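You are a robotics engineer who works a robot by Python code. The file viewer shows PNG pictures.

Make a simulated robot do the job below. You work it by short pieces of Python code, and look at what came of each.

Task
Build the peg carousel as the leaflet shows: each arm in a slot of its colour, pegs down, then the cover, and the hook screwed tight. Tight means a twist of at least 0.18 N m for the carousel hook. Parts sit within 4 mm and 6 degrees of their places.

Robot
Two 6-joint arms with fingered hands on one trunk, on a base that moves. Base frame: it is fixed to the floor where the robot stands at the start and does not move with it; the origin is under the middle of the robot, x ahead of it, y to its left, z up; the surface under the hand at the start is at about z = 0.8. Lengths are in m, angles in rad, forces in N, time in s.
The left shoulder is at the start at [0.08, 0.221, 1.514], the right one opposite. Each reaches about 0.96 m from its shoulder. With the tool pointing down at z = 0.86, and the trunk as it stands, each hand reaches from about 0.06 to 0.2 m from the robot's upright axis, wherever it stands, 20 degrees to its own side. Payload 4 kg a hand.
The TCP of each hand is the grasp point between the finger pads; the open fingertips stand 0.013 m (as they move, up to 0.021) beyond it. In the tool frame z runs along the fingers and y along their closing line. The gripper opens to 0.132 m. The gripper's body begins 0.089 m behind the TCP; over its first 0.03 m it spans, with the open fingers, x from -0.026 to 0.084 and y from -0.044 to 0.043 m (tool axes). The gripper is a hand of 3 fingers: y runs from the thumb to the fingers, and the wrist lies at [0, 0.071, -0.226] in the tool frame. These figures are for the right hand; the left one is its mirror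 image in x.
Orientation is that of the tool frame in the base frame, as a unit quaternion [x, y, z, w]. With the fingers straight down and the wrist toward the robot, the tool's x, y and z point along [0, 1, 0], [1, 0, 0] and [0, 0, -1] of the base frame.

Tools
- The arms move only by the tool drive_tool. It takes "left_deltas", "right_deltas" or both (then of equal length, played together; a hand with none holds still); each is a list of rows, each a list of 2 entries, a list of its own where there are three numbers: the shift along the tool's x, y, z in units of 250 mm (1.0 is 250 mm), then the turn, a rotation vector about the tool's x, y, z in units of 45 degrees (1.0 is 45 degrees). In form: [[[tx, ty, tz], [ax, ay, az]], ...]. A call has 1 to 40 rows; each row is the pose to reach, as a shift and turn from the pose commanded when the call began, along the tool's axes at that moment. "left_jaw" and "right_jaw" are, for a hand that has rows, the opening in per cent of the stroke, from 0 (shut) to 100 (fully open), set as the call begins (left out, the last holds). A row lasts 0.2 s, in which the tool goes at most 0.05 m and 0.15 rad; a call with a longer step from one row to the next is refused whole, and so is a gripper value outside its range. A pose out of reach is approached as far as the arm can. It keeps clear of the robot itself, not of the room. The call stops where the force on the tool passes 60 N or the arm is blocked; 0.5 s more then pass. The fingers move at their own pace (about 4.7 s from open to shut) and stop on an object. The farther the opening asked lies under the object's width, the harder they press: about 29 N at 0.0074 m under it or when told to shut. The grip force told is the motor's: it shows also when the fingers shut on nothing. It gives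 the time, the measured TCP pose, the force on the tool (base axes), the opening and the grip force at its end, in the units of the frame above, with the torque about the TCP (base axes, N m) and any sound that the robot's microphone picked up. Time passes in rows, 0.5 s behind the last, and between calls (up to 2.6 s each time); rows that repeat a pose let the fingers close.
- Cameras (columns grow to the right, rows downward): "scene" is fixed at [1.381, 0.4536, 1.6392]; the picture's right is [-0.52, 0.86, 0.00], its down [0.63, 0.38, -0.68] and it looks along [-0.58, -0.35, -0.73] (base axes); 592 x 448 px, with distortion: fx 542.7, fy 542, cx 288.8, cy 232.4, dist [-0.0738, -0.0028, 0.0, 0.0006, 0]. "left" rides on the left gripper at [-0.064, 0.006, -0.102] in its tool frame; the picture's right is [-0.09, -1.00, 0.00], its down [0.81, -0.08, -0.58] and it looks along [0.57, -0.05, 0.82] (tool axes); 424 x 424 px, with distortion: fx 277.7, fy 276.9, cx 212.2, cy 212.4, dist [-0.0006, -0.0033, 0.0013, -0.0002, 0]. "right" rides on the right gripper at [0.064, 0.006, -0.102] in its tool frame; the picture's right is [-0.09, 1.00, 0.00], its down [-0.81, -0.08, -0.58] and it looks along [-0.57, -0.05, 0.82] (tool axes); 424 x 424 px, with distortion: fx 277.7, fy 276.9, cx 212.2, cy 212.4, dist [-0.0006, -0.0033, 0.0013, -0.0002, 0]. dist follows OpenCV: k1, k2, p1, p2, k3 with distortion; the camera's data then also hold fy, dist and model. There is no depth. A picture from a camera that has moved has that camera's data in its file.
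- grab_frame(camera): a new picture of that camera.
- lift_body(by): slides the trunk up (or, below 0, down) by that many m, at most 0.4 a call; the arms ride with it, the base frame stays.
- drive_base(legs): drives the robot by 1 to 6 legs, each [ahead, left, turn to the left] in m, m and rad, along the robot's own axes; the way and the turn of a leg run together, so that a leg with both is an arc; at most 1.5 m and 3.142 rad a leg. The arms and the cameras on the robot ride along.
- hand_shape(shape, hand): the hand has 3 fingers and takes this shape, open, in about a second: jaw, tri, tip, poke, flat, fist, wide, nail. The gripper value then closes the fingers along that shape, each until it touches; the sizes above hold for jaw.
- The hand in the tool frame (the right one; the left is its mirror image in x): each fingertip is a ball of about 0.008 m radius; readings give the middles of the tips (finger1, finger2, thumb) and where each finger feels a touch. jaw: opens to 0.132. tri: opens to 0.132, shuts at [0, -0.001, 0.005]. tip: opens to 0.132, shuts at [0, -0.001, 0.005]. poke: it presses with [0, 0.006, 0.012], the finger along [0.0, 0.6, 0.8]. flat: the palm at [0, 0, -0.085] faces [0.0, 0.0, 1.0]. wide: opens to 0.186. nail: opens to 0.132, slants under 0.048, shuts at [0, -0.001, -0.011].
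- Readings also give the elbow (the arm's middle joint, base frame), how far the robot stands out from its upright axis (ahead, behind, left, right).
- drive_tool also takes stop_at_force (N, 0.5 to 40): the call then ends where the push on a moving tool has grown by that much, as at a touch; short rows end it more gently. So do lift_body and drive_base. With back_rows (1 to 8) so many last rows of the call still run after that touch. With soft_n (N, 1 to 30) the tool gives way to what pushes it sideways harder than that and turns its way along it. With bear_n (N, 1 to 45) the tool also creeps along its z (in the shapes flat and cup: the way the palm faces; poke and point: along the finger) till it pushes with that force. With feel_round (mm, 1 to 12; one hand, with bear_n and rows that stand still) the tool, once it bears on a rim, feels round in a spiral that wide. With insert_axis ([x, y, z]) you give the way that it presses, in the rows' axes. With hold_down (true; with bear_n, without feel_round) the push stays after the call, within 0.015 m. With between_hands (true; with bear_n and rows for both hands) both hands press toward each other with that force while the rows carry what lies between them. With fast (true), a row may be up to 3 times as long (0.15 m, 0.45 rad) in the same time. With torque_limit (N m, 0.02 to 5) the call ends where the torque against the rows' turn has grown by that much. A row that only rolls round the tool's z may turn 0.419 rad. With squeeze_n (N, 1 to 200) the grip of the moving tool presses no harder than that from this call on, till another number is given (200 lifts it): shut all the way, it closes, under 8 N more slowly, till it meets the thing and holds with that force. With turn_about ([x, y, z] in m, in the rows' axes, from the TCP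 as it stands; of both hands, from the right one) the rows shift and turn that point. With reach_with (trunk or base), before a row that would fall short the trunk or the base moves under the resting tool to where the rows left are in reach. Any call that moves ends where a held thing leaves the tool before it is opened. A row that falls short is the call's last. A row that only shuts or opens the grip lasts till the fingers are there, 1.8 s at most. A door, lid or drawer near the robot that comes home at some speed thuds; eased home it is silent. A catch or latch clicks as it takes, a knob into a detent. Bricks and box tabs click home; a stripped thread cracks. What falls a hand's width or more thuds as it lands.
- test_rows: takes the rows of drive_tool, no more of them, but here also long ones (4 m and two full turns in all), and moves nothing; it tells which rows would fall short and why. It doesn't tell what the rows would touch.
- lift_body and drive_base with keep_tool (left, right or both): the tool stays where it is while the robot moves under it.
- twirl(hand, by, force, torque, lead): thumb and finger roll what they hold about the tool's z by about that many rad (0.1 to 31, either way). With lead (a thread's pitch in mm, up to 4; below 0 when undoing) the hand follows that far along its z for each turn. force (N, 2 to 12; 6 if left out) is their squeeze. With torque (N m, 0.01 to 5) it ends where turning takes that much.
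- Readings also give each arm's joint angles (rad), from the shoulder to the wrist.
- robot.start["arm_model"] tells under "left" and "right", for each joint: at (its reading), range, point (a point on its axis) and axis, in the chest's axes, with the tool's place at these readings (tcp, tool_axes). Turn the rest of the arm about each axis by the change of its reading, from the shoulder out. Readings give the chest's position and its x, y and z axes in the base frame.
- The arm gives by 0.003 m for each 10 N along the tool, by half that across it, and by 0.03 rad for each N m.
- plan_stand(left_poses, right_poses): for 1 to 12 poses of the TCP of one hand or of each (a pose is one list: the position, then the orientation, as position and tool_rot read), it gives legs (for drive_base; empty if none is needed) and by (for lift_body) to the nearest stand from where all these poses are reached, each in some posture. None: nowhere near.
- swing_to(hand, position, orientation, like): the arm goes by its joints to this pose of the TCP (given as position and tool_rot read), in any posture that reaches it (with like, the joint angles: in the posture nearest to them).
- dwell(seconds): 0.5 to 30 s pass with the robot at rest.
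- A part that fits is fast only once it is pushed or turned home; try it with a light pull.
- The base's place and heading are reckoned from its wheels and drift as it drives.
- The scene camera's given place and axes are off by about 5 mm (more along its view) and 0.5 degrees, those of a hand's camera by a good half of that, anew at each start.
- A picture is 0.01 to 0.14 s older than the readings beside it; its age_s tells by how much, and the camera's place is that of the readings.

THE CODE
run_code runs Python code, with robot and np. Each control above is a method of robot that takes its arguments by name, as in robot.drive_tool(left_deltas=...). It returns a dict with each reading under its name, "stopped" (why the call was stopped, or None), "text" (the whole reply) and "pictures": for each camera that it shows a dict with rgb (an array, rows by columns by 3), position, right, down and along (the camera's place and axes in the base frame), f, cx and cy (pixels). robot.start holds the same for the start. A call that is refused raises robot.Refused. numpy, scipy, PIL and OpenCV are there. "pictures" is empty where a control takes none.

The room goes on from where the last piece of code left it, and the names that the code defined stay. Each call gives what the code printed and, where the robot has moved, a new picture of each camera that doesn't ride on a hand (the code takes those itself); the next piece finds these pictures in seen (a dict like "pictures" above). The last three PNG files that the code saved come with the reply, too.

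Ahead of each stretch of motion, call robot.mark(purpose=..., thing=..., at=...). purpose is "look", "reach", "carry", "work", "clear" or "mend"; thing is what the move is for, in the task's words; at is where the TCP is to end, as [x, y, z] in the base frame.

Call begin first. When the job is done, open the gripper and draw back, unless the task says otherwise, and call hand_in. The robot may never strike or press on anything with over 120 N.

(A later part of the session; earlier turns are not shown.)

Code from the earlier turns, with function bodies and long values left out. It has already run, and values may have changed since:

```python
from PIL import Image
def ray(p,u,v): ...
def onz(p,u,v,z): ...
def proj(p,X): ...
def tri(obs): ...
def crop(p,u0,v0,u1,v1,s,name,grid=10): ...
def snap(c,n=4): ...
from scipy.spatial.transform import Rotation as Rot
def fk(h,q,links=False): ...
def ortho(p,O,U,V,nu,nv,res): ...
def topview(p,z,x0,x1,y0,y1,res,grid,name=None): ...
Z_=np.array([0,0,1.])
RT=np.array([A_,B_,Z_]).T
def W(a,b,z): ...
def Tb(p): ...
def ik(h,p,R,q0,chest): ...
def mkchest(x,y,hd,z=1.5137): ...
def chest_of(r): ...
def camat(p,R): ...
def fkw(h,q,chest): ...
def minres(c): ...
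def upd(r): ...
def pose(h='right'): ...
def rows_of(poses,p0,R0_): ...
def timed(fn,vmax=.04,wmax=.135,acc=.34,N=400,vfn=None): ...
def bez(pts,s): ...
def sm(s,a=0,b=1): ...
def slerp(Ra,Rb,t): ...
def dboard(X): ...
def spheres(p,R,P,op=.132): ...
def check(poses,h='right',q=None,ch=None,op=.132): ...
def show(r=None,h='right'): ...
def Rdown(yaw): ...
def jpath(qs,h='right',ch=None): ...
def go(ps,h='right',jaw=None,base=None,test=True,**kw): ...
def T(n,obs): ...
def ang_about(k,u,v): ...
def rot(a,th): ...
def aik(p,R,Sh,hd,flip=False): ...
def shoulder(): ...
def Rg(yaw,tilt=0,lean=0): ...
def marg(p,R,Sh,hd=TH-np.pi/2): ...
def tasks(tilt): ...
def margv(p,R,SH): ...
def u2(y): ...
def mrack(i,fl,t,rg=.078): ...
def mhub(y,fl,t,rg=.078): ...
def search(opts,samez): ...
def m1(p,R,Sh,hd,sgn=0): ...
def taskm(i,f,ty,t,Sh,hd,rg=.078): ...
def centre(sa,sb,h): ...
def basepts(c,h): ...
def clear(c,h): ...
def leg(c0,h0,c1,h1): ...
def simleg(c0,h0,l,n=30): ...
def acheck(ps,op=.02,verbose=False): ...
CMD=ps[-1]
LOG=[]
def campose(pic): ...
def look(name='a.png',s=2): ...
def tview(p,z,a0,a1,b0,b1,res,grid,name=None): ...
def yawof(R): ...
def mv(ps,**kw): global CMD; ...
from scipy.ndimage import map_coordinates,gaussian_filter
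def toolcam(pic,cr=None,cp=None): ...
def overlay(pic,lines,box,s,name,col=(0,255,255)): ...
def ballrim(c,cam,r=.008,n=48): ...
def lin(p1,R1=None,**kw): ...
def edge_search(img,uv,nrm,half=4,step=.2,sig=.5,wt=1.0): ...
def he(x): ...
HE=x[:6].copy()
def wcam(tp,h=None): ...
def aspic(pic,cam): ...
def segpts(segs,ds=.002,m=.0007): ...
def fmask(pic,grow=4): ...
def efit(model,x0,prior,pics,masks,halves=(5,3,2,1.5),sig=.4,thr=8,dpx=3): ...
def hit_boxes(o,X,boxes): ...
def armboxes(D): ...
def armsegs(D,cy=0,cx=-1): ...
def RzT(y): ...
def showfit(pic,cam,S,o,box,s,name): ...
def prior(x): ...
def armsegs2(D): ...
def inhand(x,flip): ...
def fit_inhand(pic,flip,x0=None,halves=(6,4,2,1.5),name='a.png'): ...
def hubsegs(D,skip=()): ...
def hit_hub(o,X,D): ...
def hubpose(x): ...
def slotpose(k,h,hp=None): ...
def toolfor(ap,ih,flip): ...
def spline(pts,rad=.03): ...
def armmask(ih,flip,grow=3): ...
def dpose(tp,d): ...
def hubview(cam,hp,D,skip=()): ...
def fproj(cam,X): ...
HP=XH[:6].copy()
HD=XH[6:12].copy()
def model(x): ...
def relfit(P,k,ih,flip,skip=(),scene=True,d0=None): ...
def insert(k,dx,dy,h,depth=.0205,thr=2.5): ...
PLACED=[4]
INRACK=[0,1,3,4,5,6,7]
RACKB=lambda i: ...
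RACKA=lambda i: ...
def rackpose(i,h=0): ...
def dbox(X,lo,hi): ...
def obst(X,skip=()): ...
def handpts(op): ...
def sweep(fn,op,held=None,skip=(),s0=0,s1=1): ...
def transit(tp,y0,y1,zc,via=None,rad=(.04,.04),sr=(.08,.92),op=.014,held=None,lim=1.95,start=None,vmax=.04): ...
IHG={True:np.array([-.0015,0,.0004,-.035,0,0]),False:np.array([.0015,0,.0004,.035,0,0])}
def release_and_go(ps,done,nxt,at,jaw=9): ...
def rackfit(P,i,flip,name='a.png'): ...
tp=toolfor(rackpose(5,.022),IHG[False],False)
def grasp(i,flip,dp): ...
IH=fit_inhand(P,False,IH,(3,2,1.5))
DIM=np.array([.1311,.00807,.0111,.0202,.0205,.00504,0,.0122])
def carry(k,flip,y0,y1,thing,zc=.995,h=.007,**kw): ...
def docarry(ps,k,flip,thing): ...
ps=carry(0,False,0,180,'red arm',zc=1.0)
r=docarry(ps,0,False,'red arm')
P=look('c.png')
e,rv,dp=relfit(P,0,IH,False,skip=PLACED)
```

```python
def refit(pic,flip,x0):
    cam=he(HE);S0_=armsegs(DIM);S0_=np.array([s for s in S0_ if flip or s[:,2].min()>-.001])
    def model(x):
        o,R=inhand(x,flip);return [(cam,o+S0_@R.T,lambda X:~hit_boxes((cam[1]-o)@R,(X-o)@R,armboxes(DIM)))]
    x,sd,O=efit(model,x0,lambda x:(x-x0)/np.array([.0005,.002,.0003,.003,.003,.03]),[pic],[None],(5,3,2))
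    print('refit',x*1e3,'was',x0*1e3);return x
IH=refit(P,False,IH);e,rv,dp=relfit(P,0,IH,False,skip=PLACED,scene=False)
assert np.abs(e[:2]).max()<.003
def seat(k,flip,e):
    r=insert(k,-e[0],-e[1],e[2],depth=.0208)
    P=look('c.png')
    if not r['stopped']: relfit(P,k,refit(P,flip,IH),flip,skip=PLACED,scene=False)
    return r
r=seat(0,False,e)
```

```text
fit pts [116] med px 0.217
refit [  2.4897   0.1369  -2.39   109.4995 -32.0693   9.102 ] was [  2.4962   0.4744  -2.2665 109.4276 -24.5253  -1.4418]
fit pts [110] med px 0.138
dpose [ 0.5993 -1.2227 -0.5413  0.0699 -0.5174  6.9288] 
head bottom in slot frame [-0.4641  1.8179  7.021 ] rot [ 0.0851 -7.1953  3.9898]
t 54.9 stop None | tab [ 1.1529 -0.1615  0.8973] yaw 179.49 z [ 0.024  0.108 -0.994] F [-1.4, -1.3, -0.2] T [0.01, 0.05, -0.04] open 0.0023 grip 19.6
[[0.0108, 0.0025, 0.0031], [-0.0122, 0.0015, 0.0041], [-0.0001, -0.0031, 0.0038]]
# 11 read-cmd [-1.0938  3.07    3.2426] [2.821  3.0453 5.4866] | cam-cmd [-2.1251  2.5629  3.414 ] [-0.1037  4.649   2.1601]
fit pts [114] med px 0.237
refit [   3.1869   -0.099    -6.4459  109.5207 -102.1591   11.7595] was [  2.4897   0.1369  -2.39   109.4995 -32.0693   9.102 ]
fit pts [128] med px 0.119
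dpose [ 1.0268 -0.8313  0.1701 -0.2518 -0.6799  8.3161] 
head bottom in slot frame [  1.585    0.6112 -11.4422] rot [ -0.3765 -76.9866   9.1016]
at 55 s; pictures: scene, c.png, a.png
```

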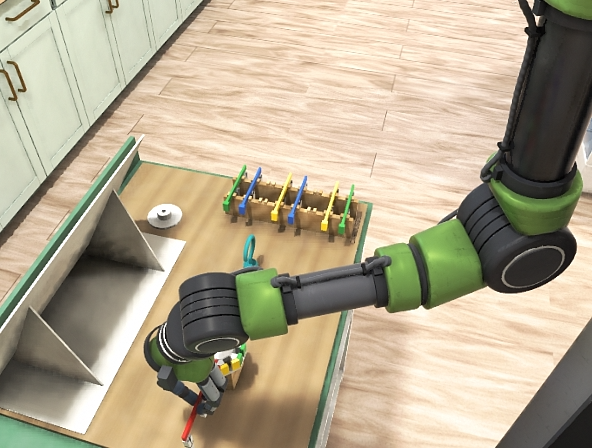

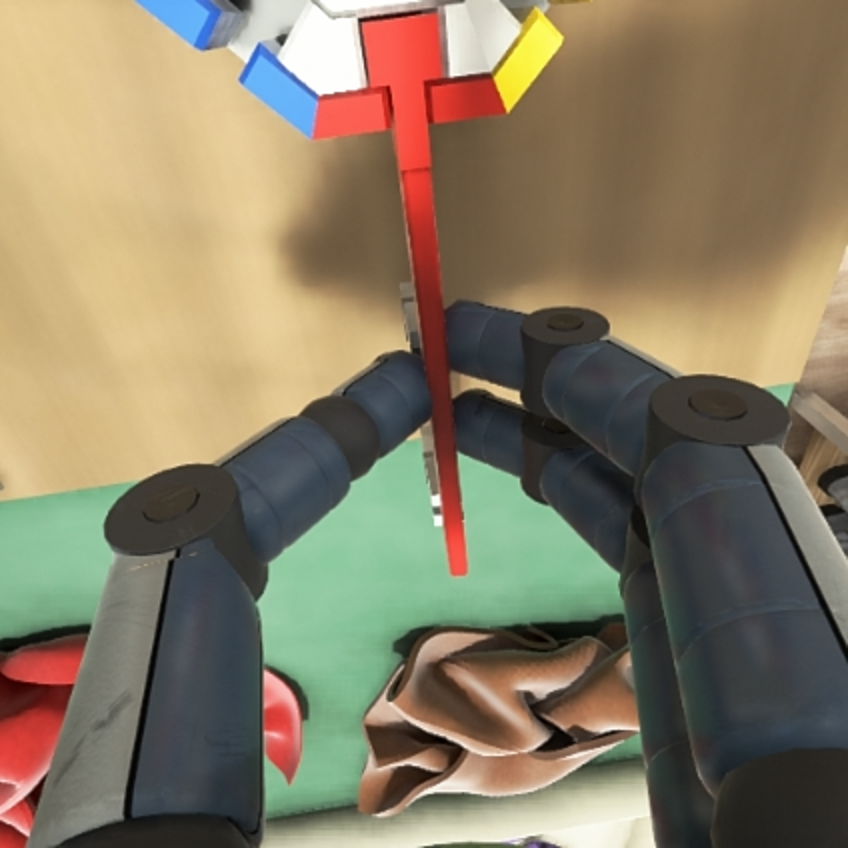

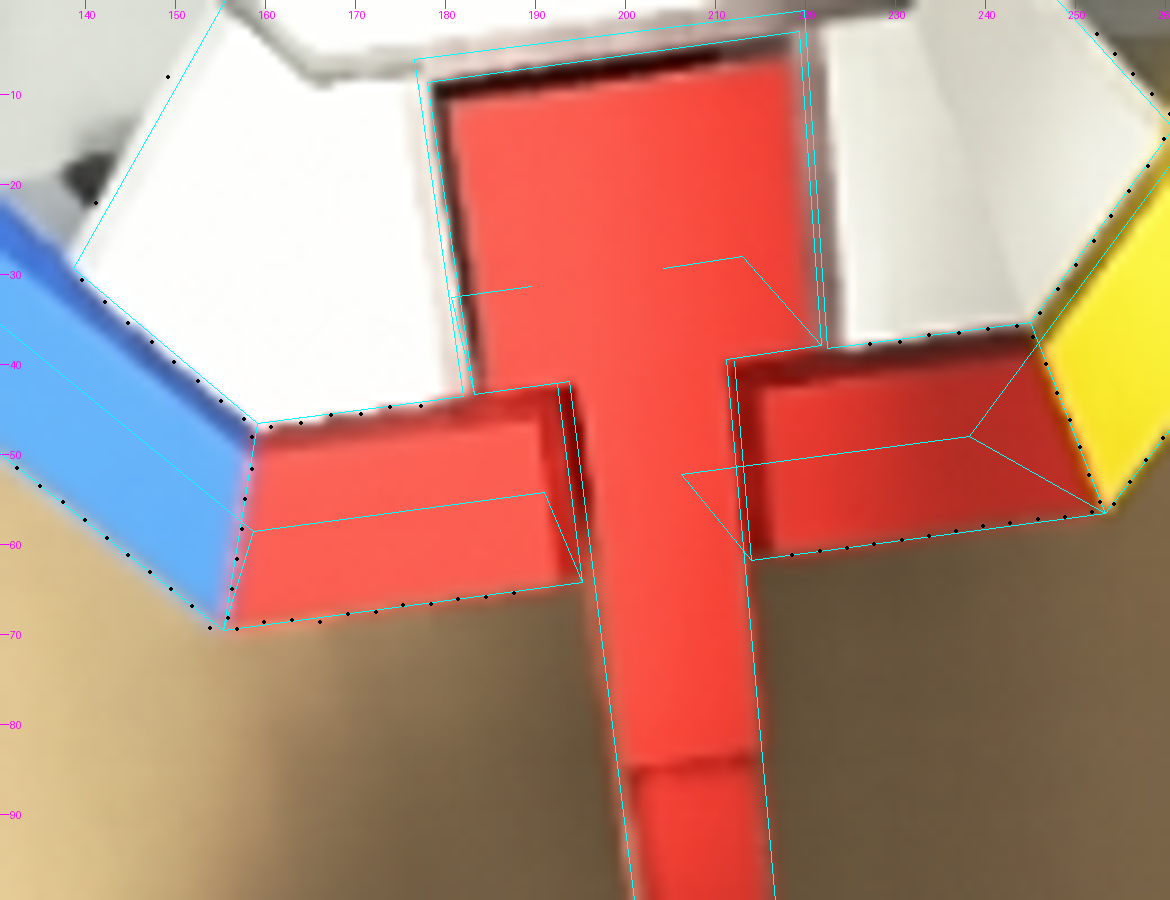

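```python
PLACED.append(0);RHEAD=.0238
DPR={False:np.array([.0012,.0016,.0007,0,0,.004]),True:np.zeros(6)}
def rackhover(i,flip,h=.021):
    p,R=toolfor(rackpose(i,h),IHG[flip],flip);d=DPR[flip];return p-RT@d[:3],R@rot(Z_,-d[5])
ps=transit(rackhover(6,False),180,0,.965)
r=release_and_go(ps,'red arm','yellow arm',rackhover(6,False,0)[0]);print(r['right_joint angles'],r['chest position'])
P=look(None);dp=rackfit(P,6,False)
crop(snap('scene'),160,270,280,448,6,'b.png')
```

```text
lean max 2.3 end need [0. 0.] {'n': 28, 'board': 0.158, 'margin': 0.06, 'D': 0.642, 'dq': 0.14, 'q': array([ 1.62,  0.23,  0.  ,  1.16, -0.52, -1.81, -0.91])} {'bolt': (0.0208, 0.24), 'slot0': (0.0009, 0.01), 'rack6': (0.0112, 1.0), 'rack7': (0.0164, 1.0)}
t 56.3 stop None | tab [ 1.1533 -0.1616  0.8971] yaw 179.37 z [ 0.026  0.107 -0.994] F [-0.6, 1.2, 0.2] T [0.0, 0.0, -0.03] open 0.0122 grip 0.0
right hand would fall short: row 26, 27, 28 (row 26: joint 6 at its end (1 is at the shoulder); short by 0.02 m and 4.276 rad; another posture of the arm reaches the last pose; with reach_with the robot looks for a place from which the rows are in reach)
right fingertips at the last pose, as now bent (base frame): [[0.678, 0.112, 0.892], [0.655, 0.105, 0.892], [0.659, 0.134, 0.892]]
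Traceback (most recent call last):
  File "code40", line 7, in <module>
    r=release_and_go(ps,'red arm','yellow arm',rackhover(6,False,0)[0]);print(r['right_joint angles'],r['chest position'])
  File "code36", line 8, in release_and_go
    return mv(ps)
  File "code20", line 6, in mv
    r=go(ps,base=CMD,**kw)
  File "code10", line 12, in go
    if 'fall short' in t: print(t);raise RuntimeError('short')
                                   ^^^^^^^^^^^^^^^^^^^^^^^^^^^
RuntimeError: short
at 56 s; pictures: scene
```

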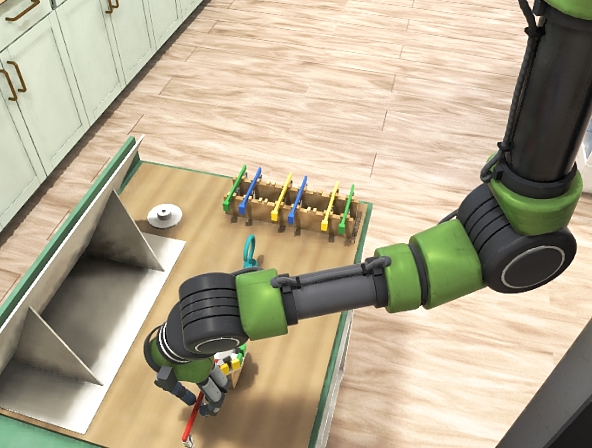

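```python
def rows_of(poses,p0,R0_):
    out=[];prev=np.zeros(3)
    for p,R in poses:
        v=Rot.from_matrix(R0_.T@R).as_rotvec();n=np.linalg.norm(v)
        if n>1e-6:
            w=v*(1-2*np.pi/n)
            if np.linalg.norm(w-prev)<np.linalg.norm(v-prev): v=w
        prev=v;out.append([(R0_.T@(p-p0)/.25).tolist(),(v/(np.pi/4)).tolist()])
    return out
r=mv(ps);print(r['right_joint angles'],r['chest position'])
P=look(None);dp=rackfit(P,6,False)
crop(snap('scene'),160,270,280,448,6,'b.png')
```

```text
t 62.4 stop None | tab [ 0.6697 -0.0692  0.8971] yaw -0.23 z [-0.005 -0.036 -0.999] F [0.7, 0.2, 0.1] T [0.02, -0.01, -0.01] open 0.0128 grip 0.0
[1.628, 0.232, 0.0, 1.161, -0.522, -1.805, -0.92] [1.0002, 0.6528, 1.5797]
# 12 read-cmd [-2.0534  0.7167  3.2002] [-0.6635 -4.88    1.3097] | cam-cmd [-1.1147 -1.4814  2.3807] [-0.1927 -1.8489 -0.4185]
fit pts [271] med px 0.171
dpose [  1.6805   0.3567  -1.2606   0.5572 -12.7389   7.3276] sd [0.0654 0.0704 0.4648 3.1669 2.5642 0.6166]
at 62 s; pictures: scene, a.png, b.png
```

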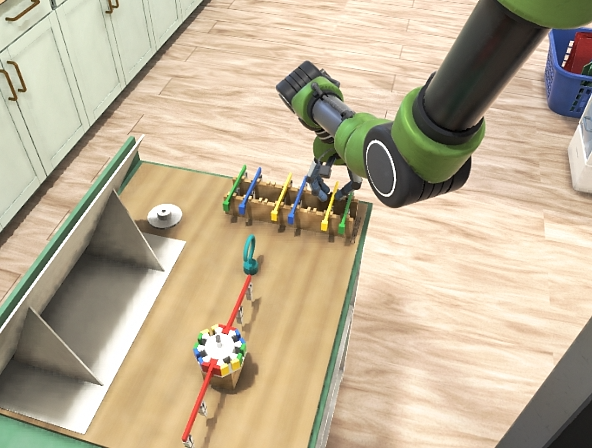

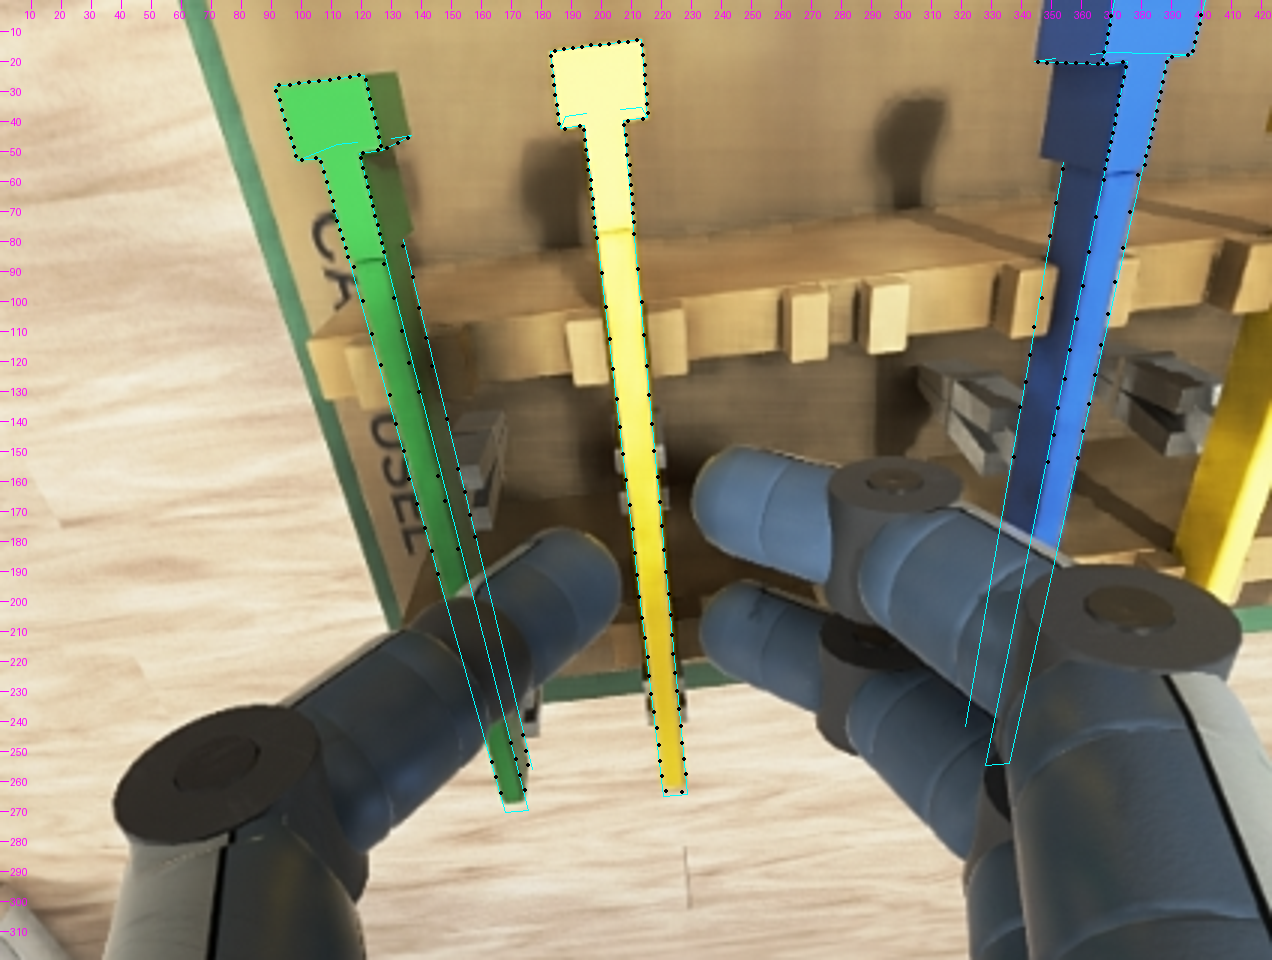

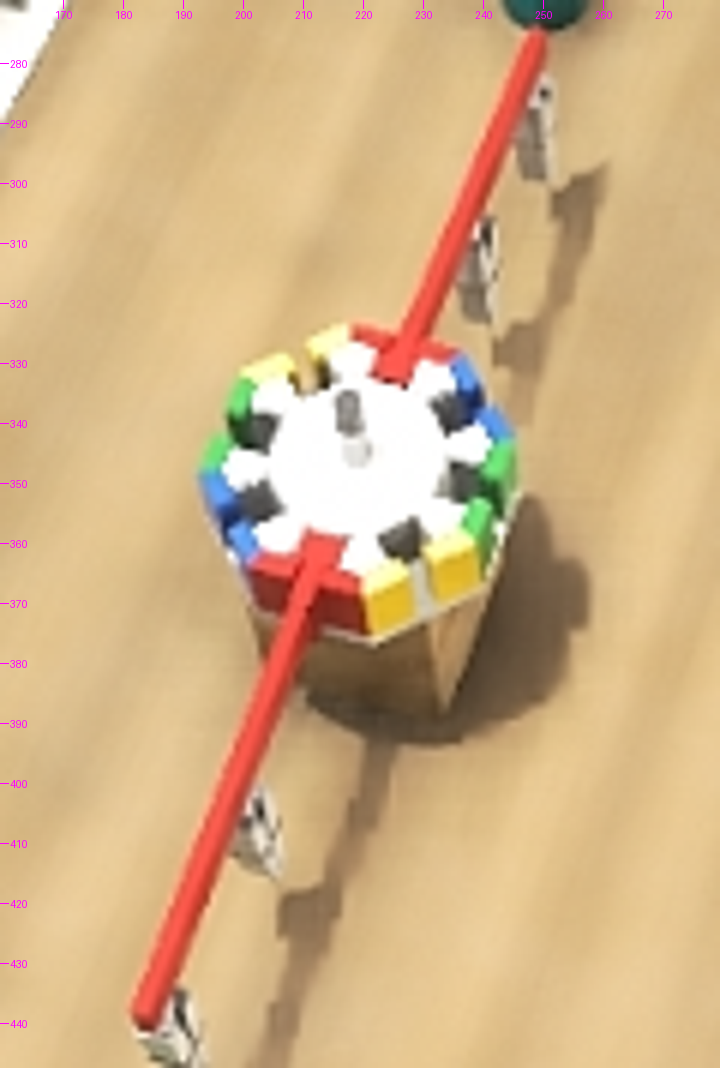

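```python
dp[2]=.0004
grasp(6,False,dp)
IHT={False:np.array([.0022,.0005,-.0023,.105,-.025,0]),True:np.array([-.001,.0008,-.003,-.10,.015,0])}
def fit_inhand(pic,flip,x0=None,halves=(6,4,2,1.5),name='a.png',sg=(.003,.003,.0004,.006,.004,.05)):
    x0=IHT[flip] if x0 is None else x0;cam=he(HE);S0_=armsegs2(DIM)
    S0_=np.concatenate([S0_]+[S0_[1:2]]*3)
    def model(x):
        o,R=inhand(x,flip);return [(cam,o+S0_@R.T,lambda X:~hit_boxes((cam[1]-o)@R,(X-o)@R,armboxes(DIM)))]
    x,sd,O=efit(model,x0,lambda x:np.tile((x-x0)/np.array(sg)/5,25),[pic],[None],halves)
    print('in hand',x*1e3,'sd',sd*1e3)
    if name:
        S=model(x)[0][1];uv=fproj(cam,inhand(x,flip)[0])[0].astype(int)
        showfit(pic,cam,S,O[0],(160,0,280,320),4,'t1.png');showfit(pic,cam,S,O[0],(uv[0]-35,max(0,uv[1]-60),uv[0]+35,max(0,uv[1]-60)+100),10,'t2.png')
        im=Image.new('RGB',(480+700,1280));im.paste(Image.open('t1.png'),(0,0));im.paste(Image.open('t2.png'),(480,0));im.save(name)
        import os;os.remove('t1.png');os.remove('t2.png')
    return x
P=look(None);IH=fit_inhand(P,False)
ps=carry(1,False,0,-135,'yellow arm',zc=.995)
```

```text
t 64.0 stop None | tab [ 0.6691 -0.0683  0.8757] yaw 0.22 z [-0.005 -0.034 -0.999] F [0.4, 0.1, 1.0] T [-0.03, 0.01, -0.04] open 0.0128 grip 0.0
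touch None
t 65.4 stop None | tab [ 0.669  -0.0687  0.8755] yaw 0.22 z [-0.005 -0.034 -0.999] F [0.6, -0.6, 0.3] T [-0.01, 0.0, 0.0] open 0.0034 grip 19.8
[[0.0121, 0.0077, 0.0048], [-0.012, 0.0079, 0.0052], [-0.0003, -0.0078, 0.0016]] [[0.0126, 0.0028, 0.0047], [-0.0117, 0.0039, 0.0052], [0.0005, -0.0015, 0.0028]]
# 13 read-cmd [-2.2584 -0.0165  2.3002] [ 1.343  -4.4591 -3.2779] | cam-cmd [-3.3184 -0.8755  3.0083] [ 0.0209 -3.5814 -4.0979]
fit pts [158] med px 0.265
in hand [  1.8533   0.8905  -1.3219 112.5952 -33.0386  -5.6619] sd [0.0559 0.0303 0.1945 2.7778 2.6245 0.582 ]
lean max 24.6 end need [0. 0.] {'n': 26, 'board': 0.2, 'margin': 0.05, 'D': 0.646, 'dq': 0.29, 'q': array([ 0.43, -0.39,  0.  ,  1.89,  0.35, -1.02,  2.54])} {'table': (-0.0002, 0.0), 'hub': (0.0071, 1.0), 'bolt': (0.0197, 1.0), 'slot0': (0.0162, 1.0), 'rack4': (0.0236, 0.0), 'rack7': (0.003, 0.0)}
at 65 s; pictures: scene, a.png
```

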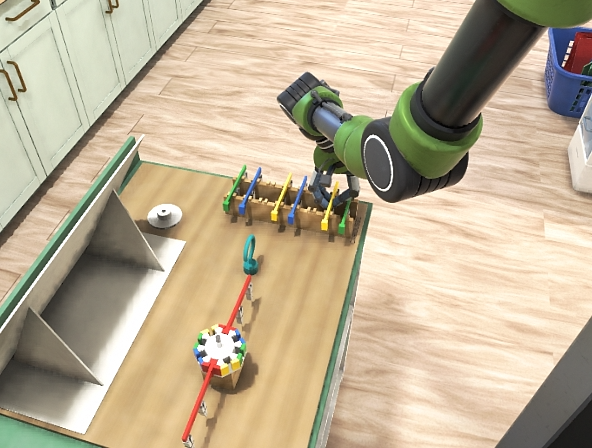

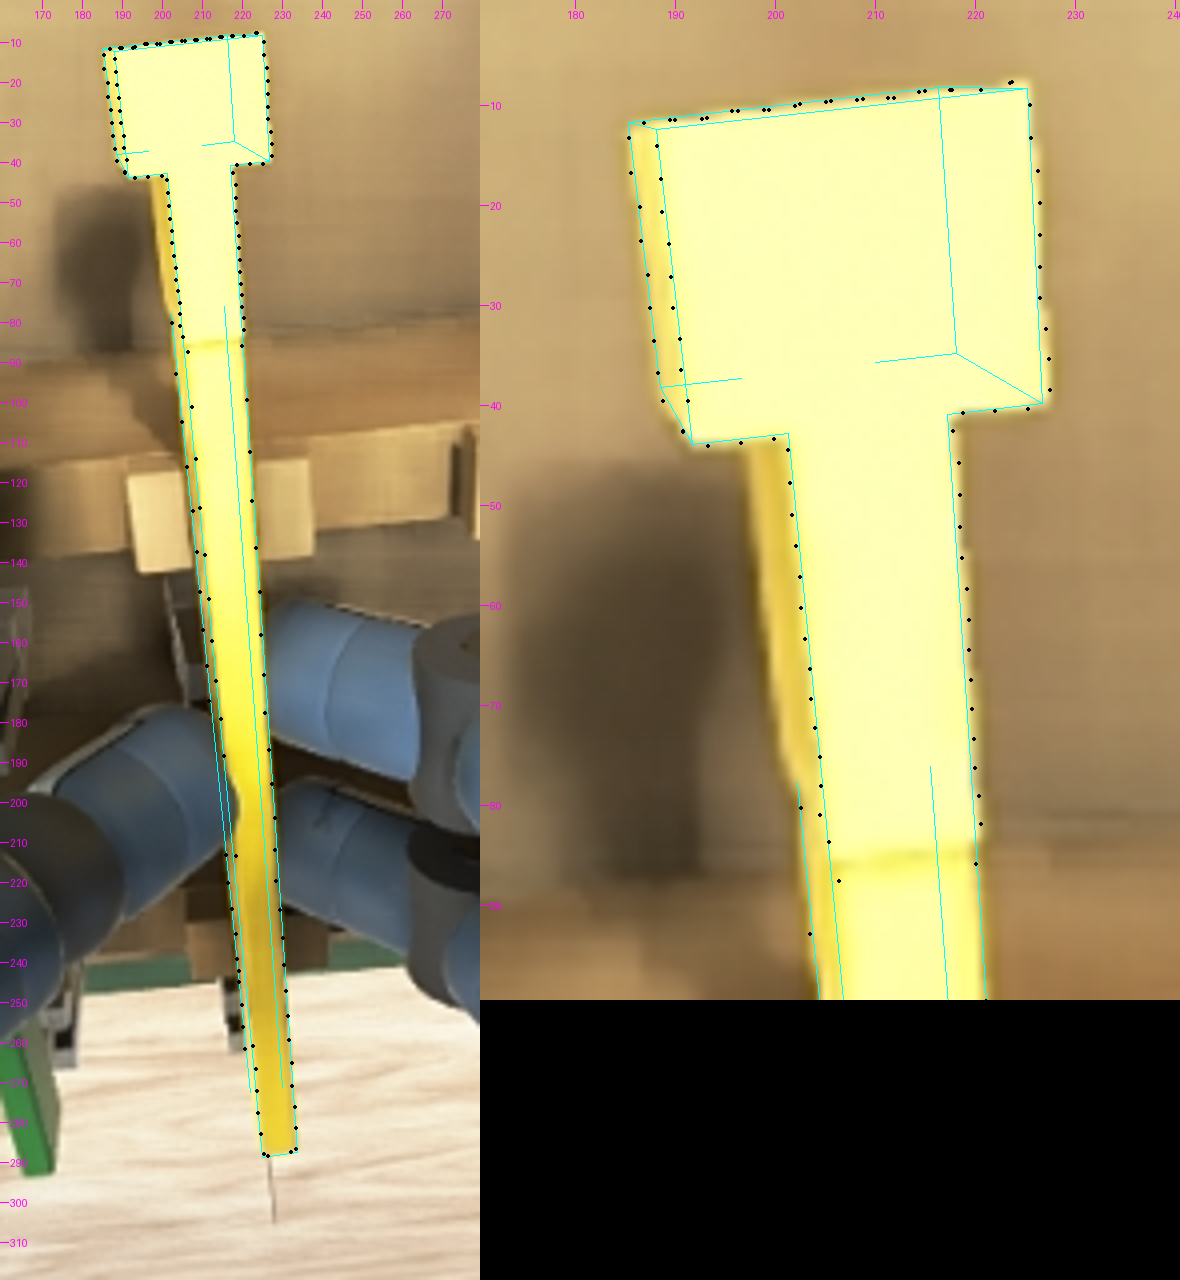

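```python
def refit(pic,flip,x0):
    cam=he(HE);S0_=armsegs(DIM);S0_=np.array([s for s in S0_ if flip or s[:,2].min()>-.001])
    def full(y): return x0+np.array([0,y[0],0,0,0,y[1]])
    def model(y):
        o,R=inhand(full(y),flip);return [(cam,o+S0_@R.T,lambda X:~hit_boxes((cam[1]-o)@R,(X-o)@R,armboxes(DIM)))]
    y,sd,O=efit(model,[0,0],lambda y:y/np.array([.002,.03]),[pic],[None],(5,3,2))
    print('refit',y*1e3);return full(y)
r=docarry(ps,1,False,'yellow arm')
P=look('c.png');IH=refit(P,False,IH);e,rv,dp=relfit(P,1,IH,False,skip=PLACED,scene=False)
```

```text
t 71.1 stop None | tab [ 1.1283 -0.0973  0.9248] yaw -134.66 z [-0.058  0.104 -0.993] F [-0.1, -0.1, -0.2] T [-0.01, 0.03, 0.01] open 0.0033 grip 20.3
[0.447, -0.403, 0.0, 1.902, 0.36, -1.019, 2.52] [1.0015, 0.6545, 1.5787] [[0.0119, 0.0027, 0.0041], [-0.0122, 0.0023, 0.0045], [-0.0005, -0.0023, 0.0031]]
# 14 read-cmd [0.4733 4.4295 2.0038] [-3.255   2.7001 -5.7703] | cam-cmd [-1.9709  5.4878  1.6018] [-5.4727  2.7417 -5.7699]
fit pts [111] med px 0.388
refit [-0.2903 -2.9545]
fit pts [49] med px 0.198
dpose [ 2.09    1.1157  0.1335  0.5121  0.1743 -3.5104] 
head bottom in slot frame [-2.2713  1.0219  7.091 ] rot [0.5793 0.058  0.541 ]
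at 71 s; pictures: scene, c.png, a.png
```

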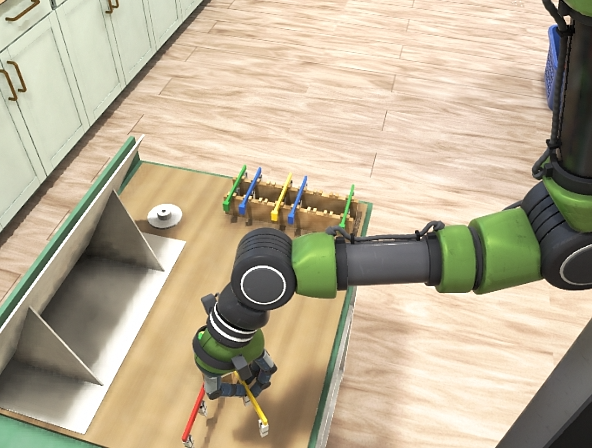

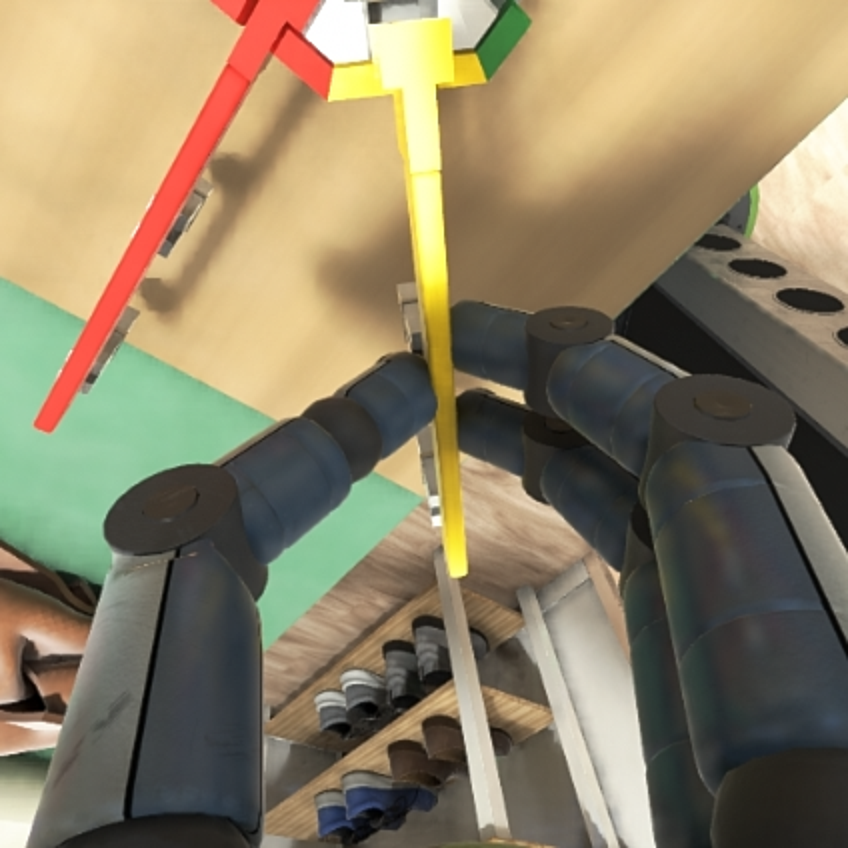

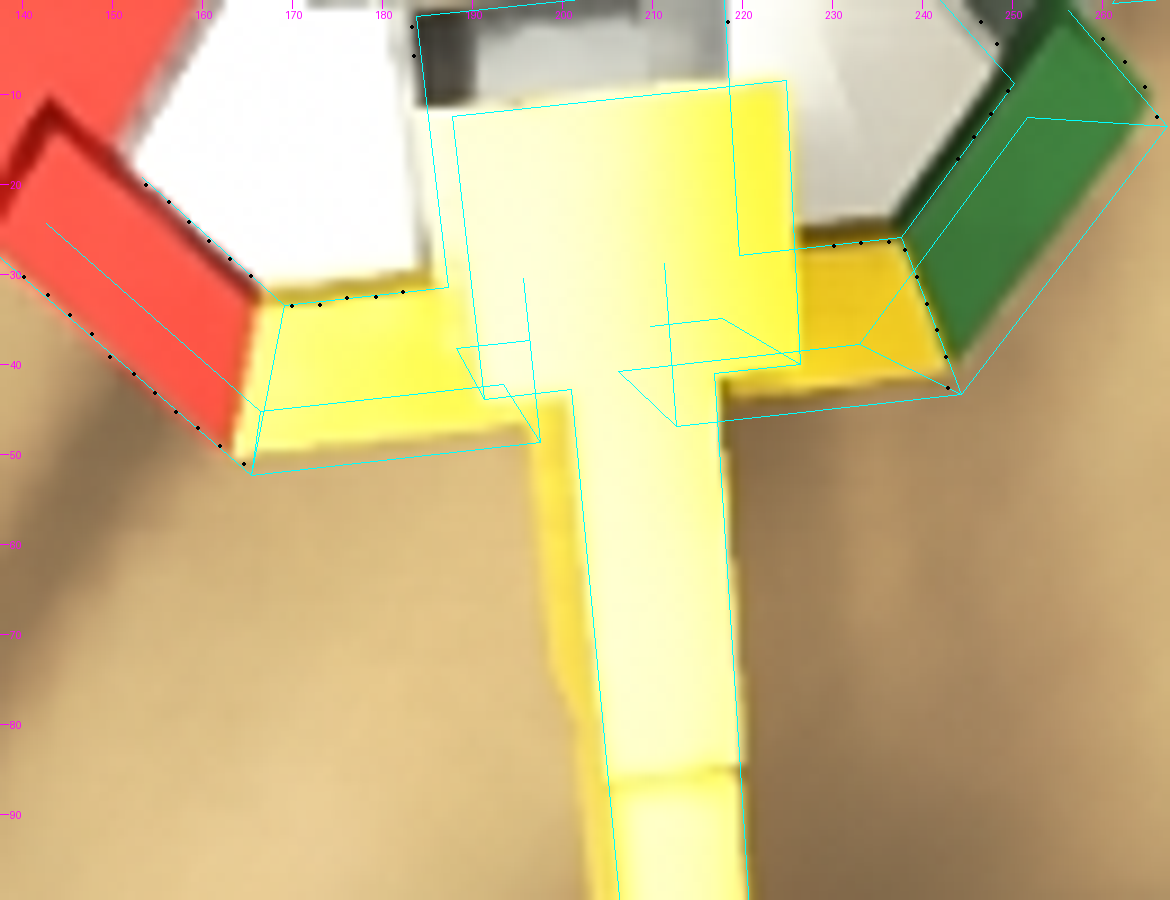

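```python
def coarse(P,mask,skip,rng=.005):
    img=P['rgb'].astype(float);gy,gx=np.gradient(gaussian_filter(img,(.6,.6,0)),axis=(0,1))
    cam,S,vis=hubview(wcam(P['cmd']),HP,HD,skip);t=np.linspace(.15,.85,5)[:,None,None]
    X=(S[:,0]*(1-t)+S[:,1]*t).reshape(-1,3);d=np.tile(fproj(cam,S[:,1])-fproj(cam,S[:,0]),(5,1));ln=np.linalg.norm(d,axis=1);n=np.stack([-d[:,1],d[:,0]],-1)/ln[:,None]
    ok=vis(X);X,n,ln=X[ok],n[ok],ln[ok];best=(-1,)
    for da in np.arange(-rng,rng,.0004):
        for db in np.arange(-rng,rng,.0004):
            uv=fproj((cam[0],cam[1]+W(da,db,0)),X).round().astype(int);k=(uv>=0).all(1)&(uv<424).all(1);u,v=uv[k].T;w=ln[k]*~mask[v,u]
            g=np.minimum(np.linalg.norm(gx[v,u]*n[k,:1]+gy[v,u]*n[k,1:],axis=1),35);s=(g*w).sum()/(w.sum()+30)
            if s>best[0]: best=(s,da,db)
    print('coarse',np.round(best,4));return np.array([best[1],best[2],0,0,0,0])
def hoverfit(P,k,flip,scene=False): return relfit(P,k,IH,flip,skip=PLACED,scene=scene,d0=coarse(P,fmask(P)|armmask(IH,flip),PLACED))
e,rv,dp=hoverfit(P,1,False)
```

```text
coarse [32.8891  0.0026  0.0018]
fit pts [78] med px 0.227
dpose [ 2.3953  2.0855 -0.8293  0.0117  0.0465 -0.4547] 
head bottom in slot frame [-3.1663  0.3308  6.1414] rot [-0.0215 -0.1612 -2.4913]
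at 71 s; pictures: a.png
```

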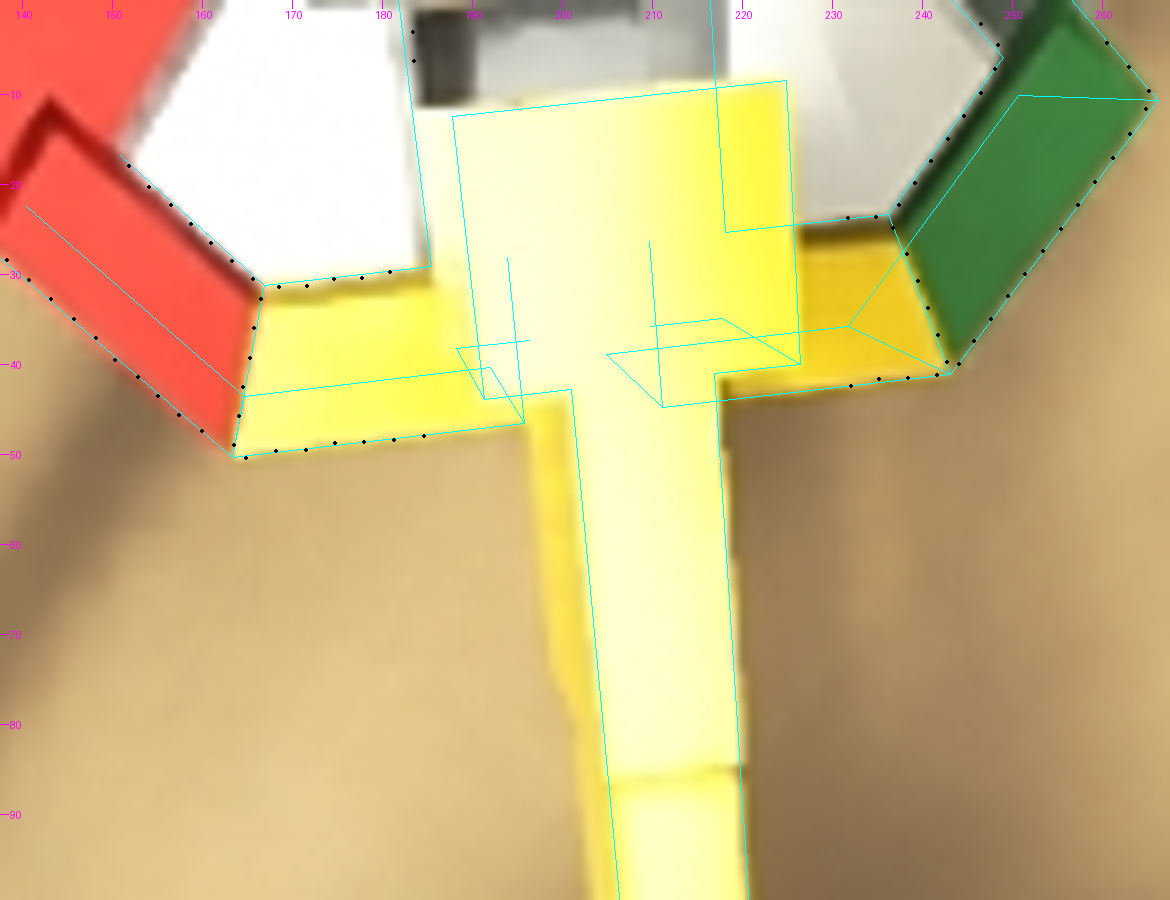

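```python
def seat(k,flip,e,gain=.92):
    r=insert(k,-e[0]*gain,-e[1]*gain,e[2],depth=.0208)
    P=look('c.png')
    if not r['stopped']: hoverfit(P,k,flip)
    return r
r=seat(1,False,e)
```

```text
t 73.5 stop stopped in row 9 (right hand): the force on the tool changed by as much as was asked; the commanded pose now lies on the row's line, as far along as the tool got | tab [ 1.1252 -0.099   0.9133] yaw -134.85 z [-0.058  0.105 -0.993] F [1.3, 2.9, 0.8] T [-0.04, 0.07, -0.03] open 0.0033 grip 20.0
STOPPED stopped in row 9 (right hand): the force on the tool changed by as much as was asked; the commanded pose now lies on the row's line, as far along as the tool got
[[0.012, 0.0027, 0.003], [-0.0124, 0.0021, 0.0037], [-0.0004, -0.0038, 0.0045]]
# 15 read-cmd [-2.6219  2.7209 -9.4962] [-3.3111  2.4738 -2.3374] | cam-cmd [ -3.7296   1.1892 -10.2975] [-4.9808  4.3023 -6.8401]
at 73 s; pictures: scene, c.png
```

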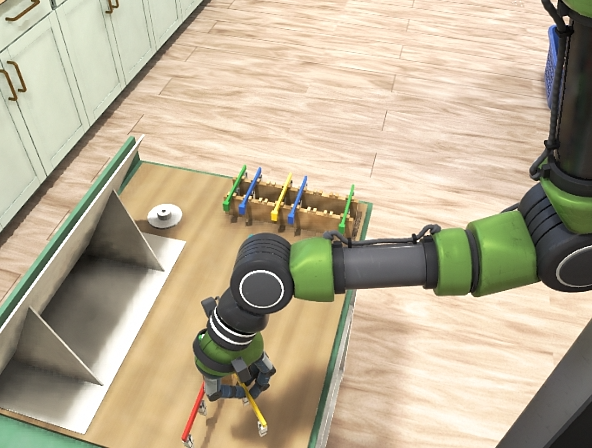

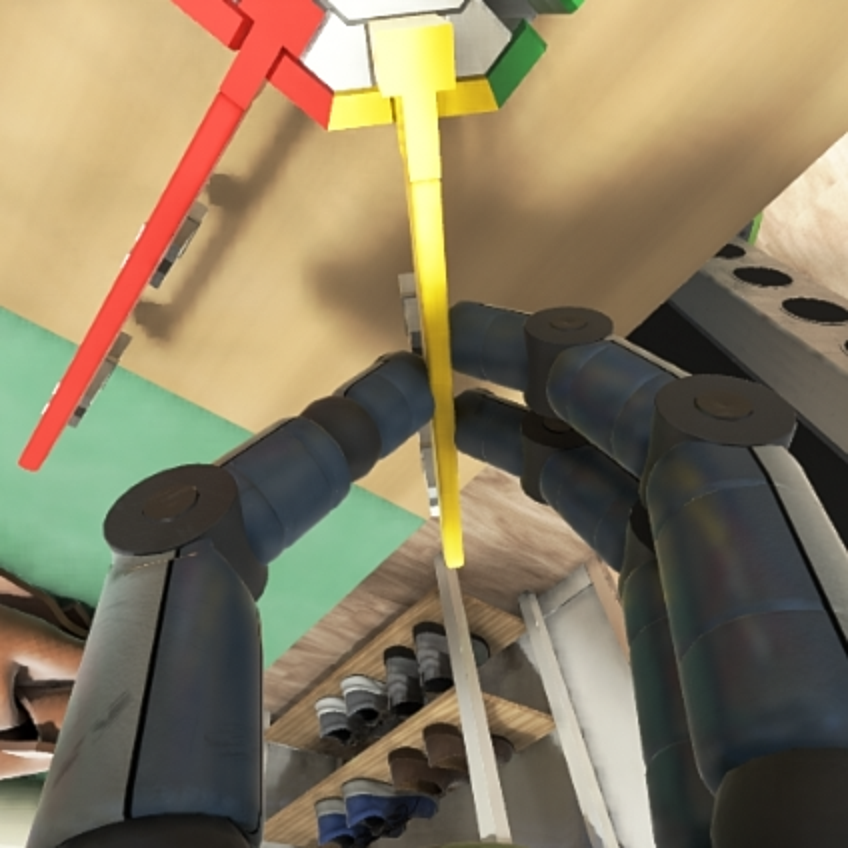

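```python
sR=slotpose(1,0)[1]
CMD=(CMD[0]+sR@[-e[0]*.92,-e[1]*.92,-.0125],CMD[1]);P['cmd']=CMD
IHo=IH.copy()
IH=fit_inhand(P,False,IH+[0,0,0,0,-.06,0],sg=(.001,.003,.0005,.006,.03,.05),name='b.png')
e,rv,dp=hoverfit(P,1,False)
```

```text
fit pts [159] med px 0.257
in hand [  1.8208   0.6318  -1.5288 128.959  -39.3947  -6.8866] sd [0.0372 0.0327 0.1614 3.6849 2.3042 0.6536]
coarse [11.6431  0.0046  0.0046]
fit pts [78] med px 0.228
dpose [ 4.6531  3.9124 11.6544  0.0079  0.1558 -0.4797] 
head bottom in slot frame [-3.0701  0.7682  6.7482] rot [16.389  -6.472  -0.6421]
at 73 s; pictures: b.png, a.png
```

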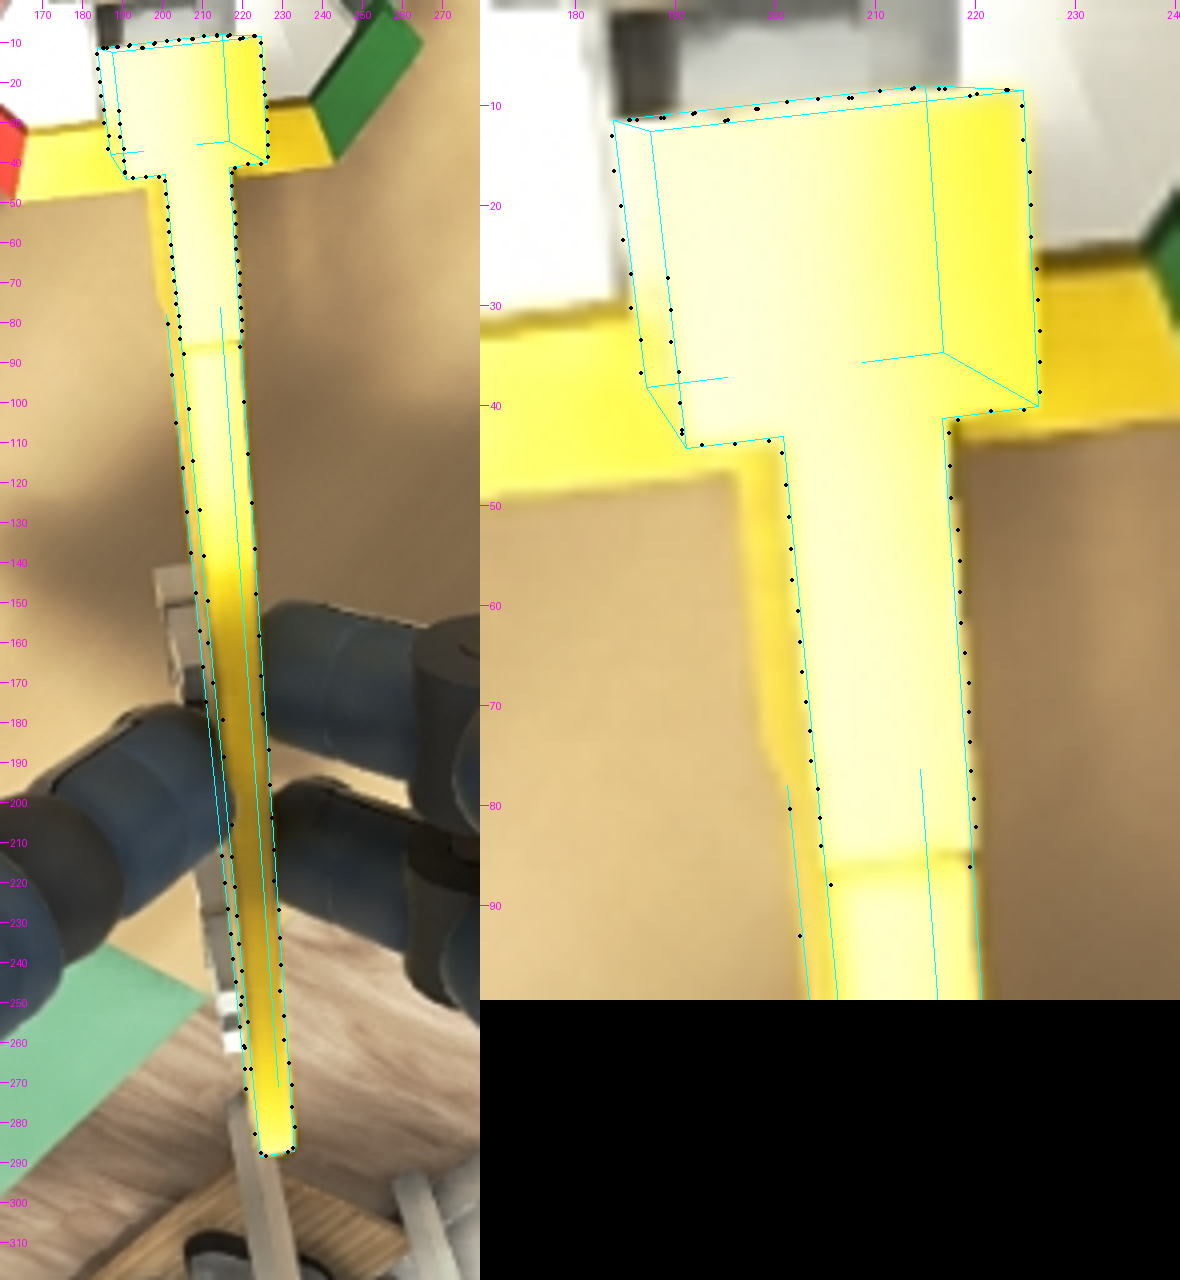

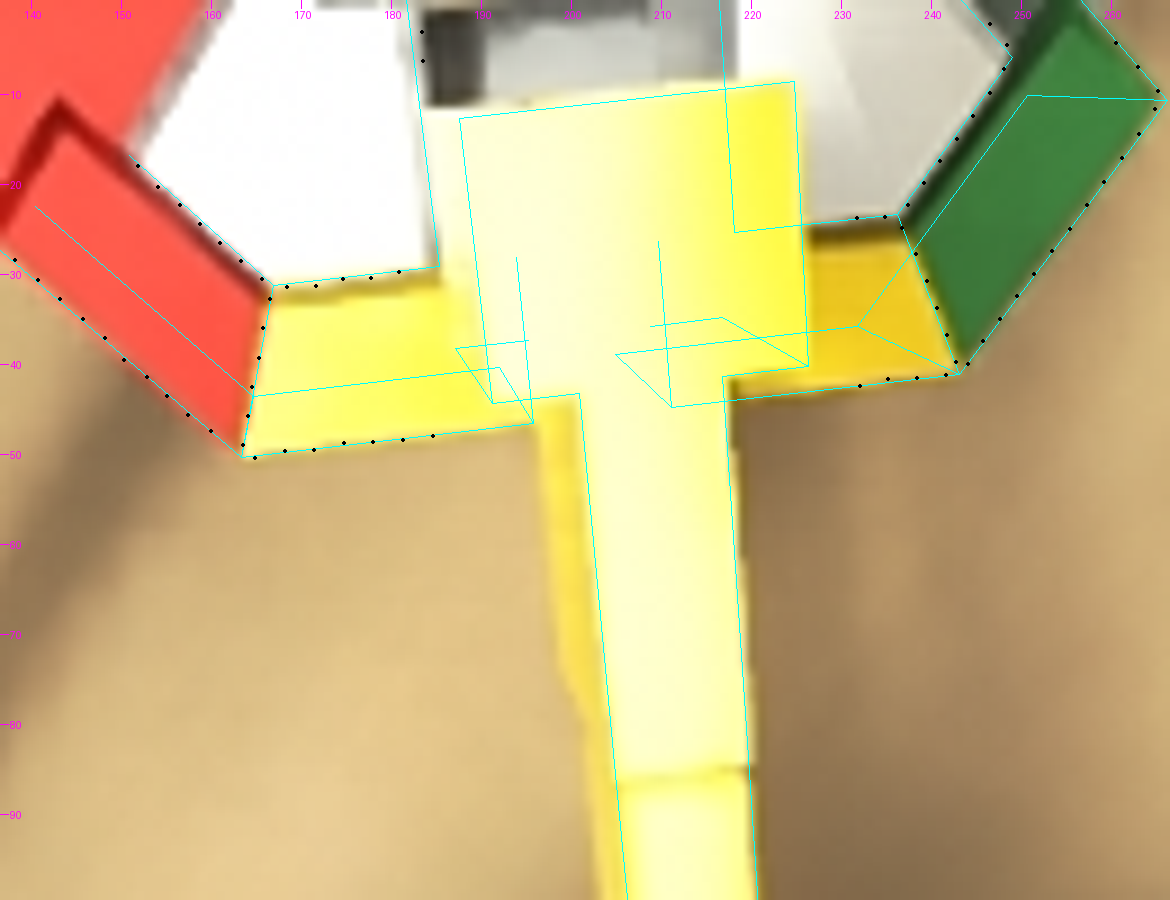

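```python
P=LOG[-1];P['cmd']=CMD
IH=fit_inhand(P,False,IH+[-.0005,0,0,0,-.06,0],sg=(.001,.003,.0005,.006,.03,.05),name='b.png')
e,rv,dp=hoverfit(P,1,False)
```

```text
fit pts [155] med px 0.171
in hand [   1.4491    0.2434   -2.6833  112.1774 -114.2741   -9.7965] sd [0.0236 0.0333 0.1428 2.6308 1.6834 0.6321]
coarse [32.9075  0.0022  0.0018]
fit pts [103] med px 0.206
dpose [ 2.0142  1.8199 -0.2324 -0.3711  0.225  -0.3029] 
head bottom in slot frame [1.2623 0.6631 0.9939] rot [ -0.4888 -81.4882   0.797 ]
at 73 s; pictures: b.png, a.png
```

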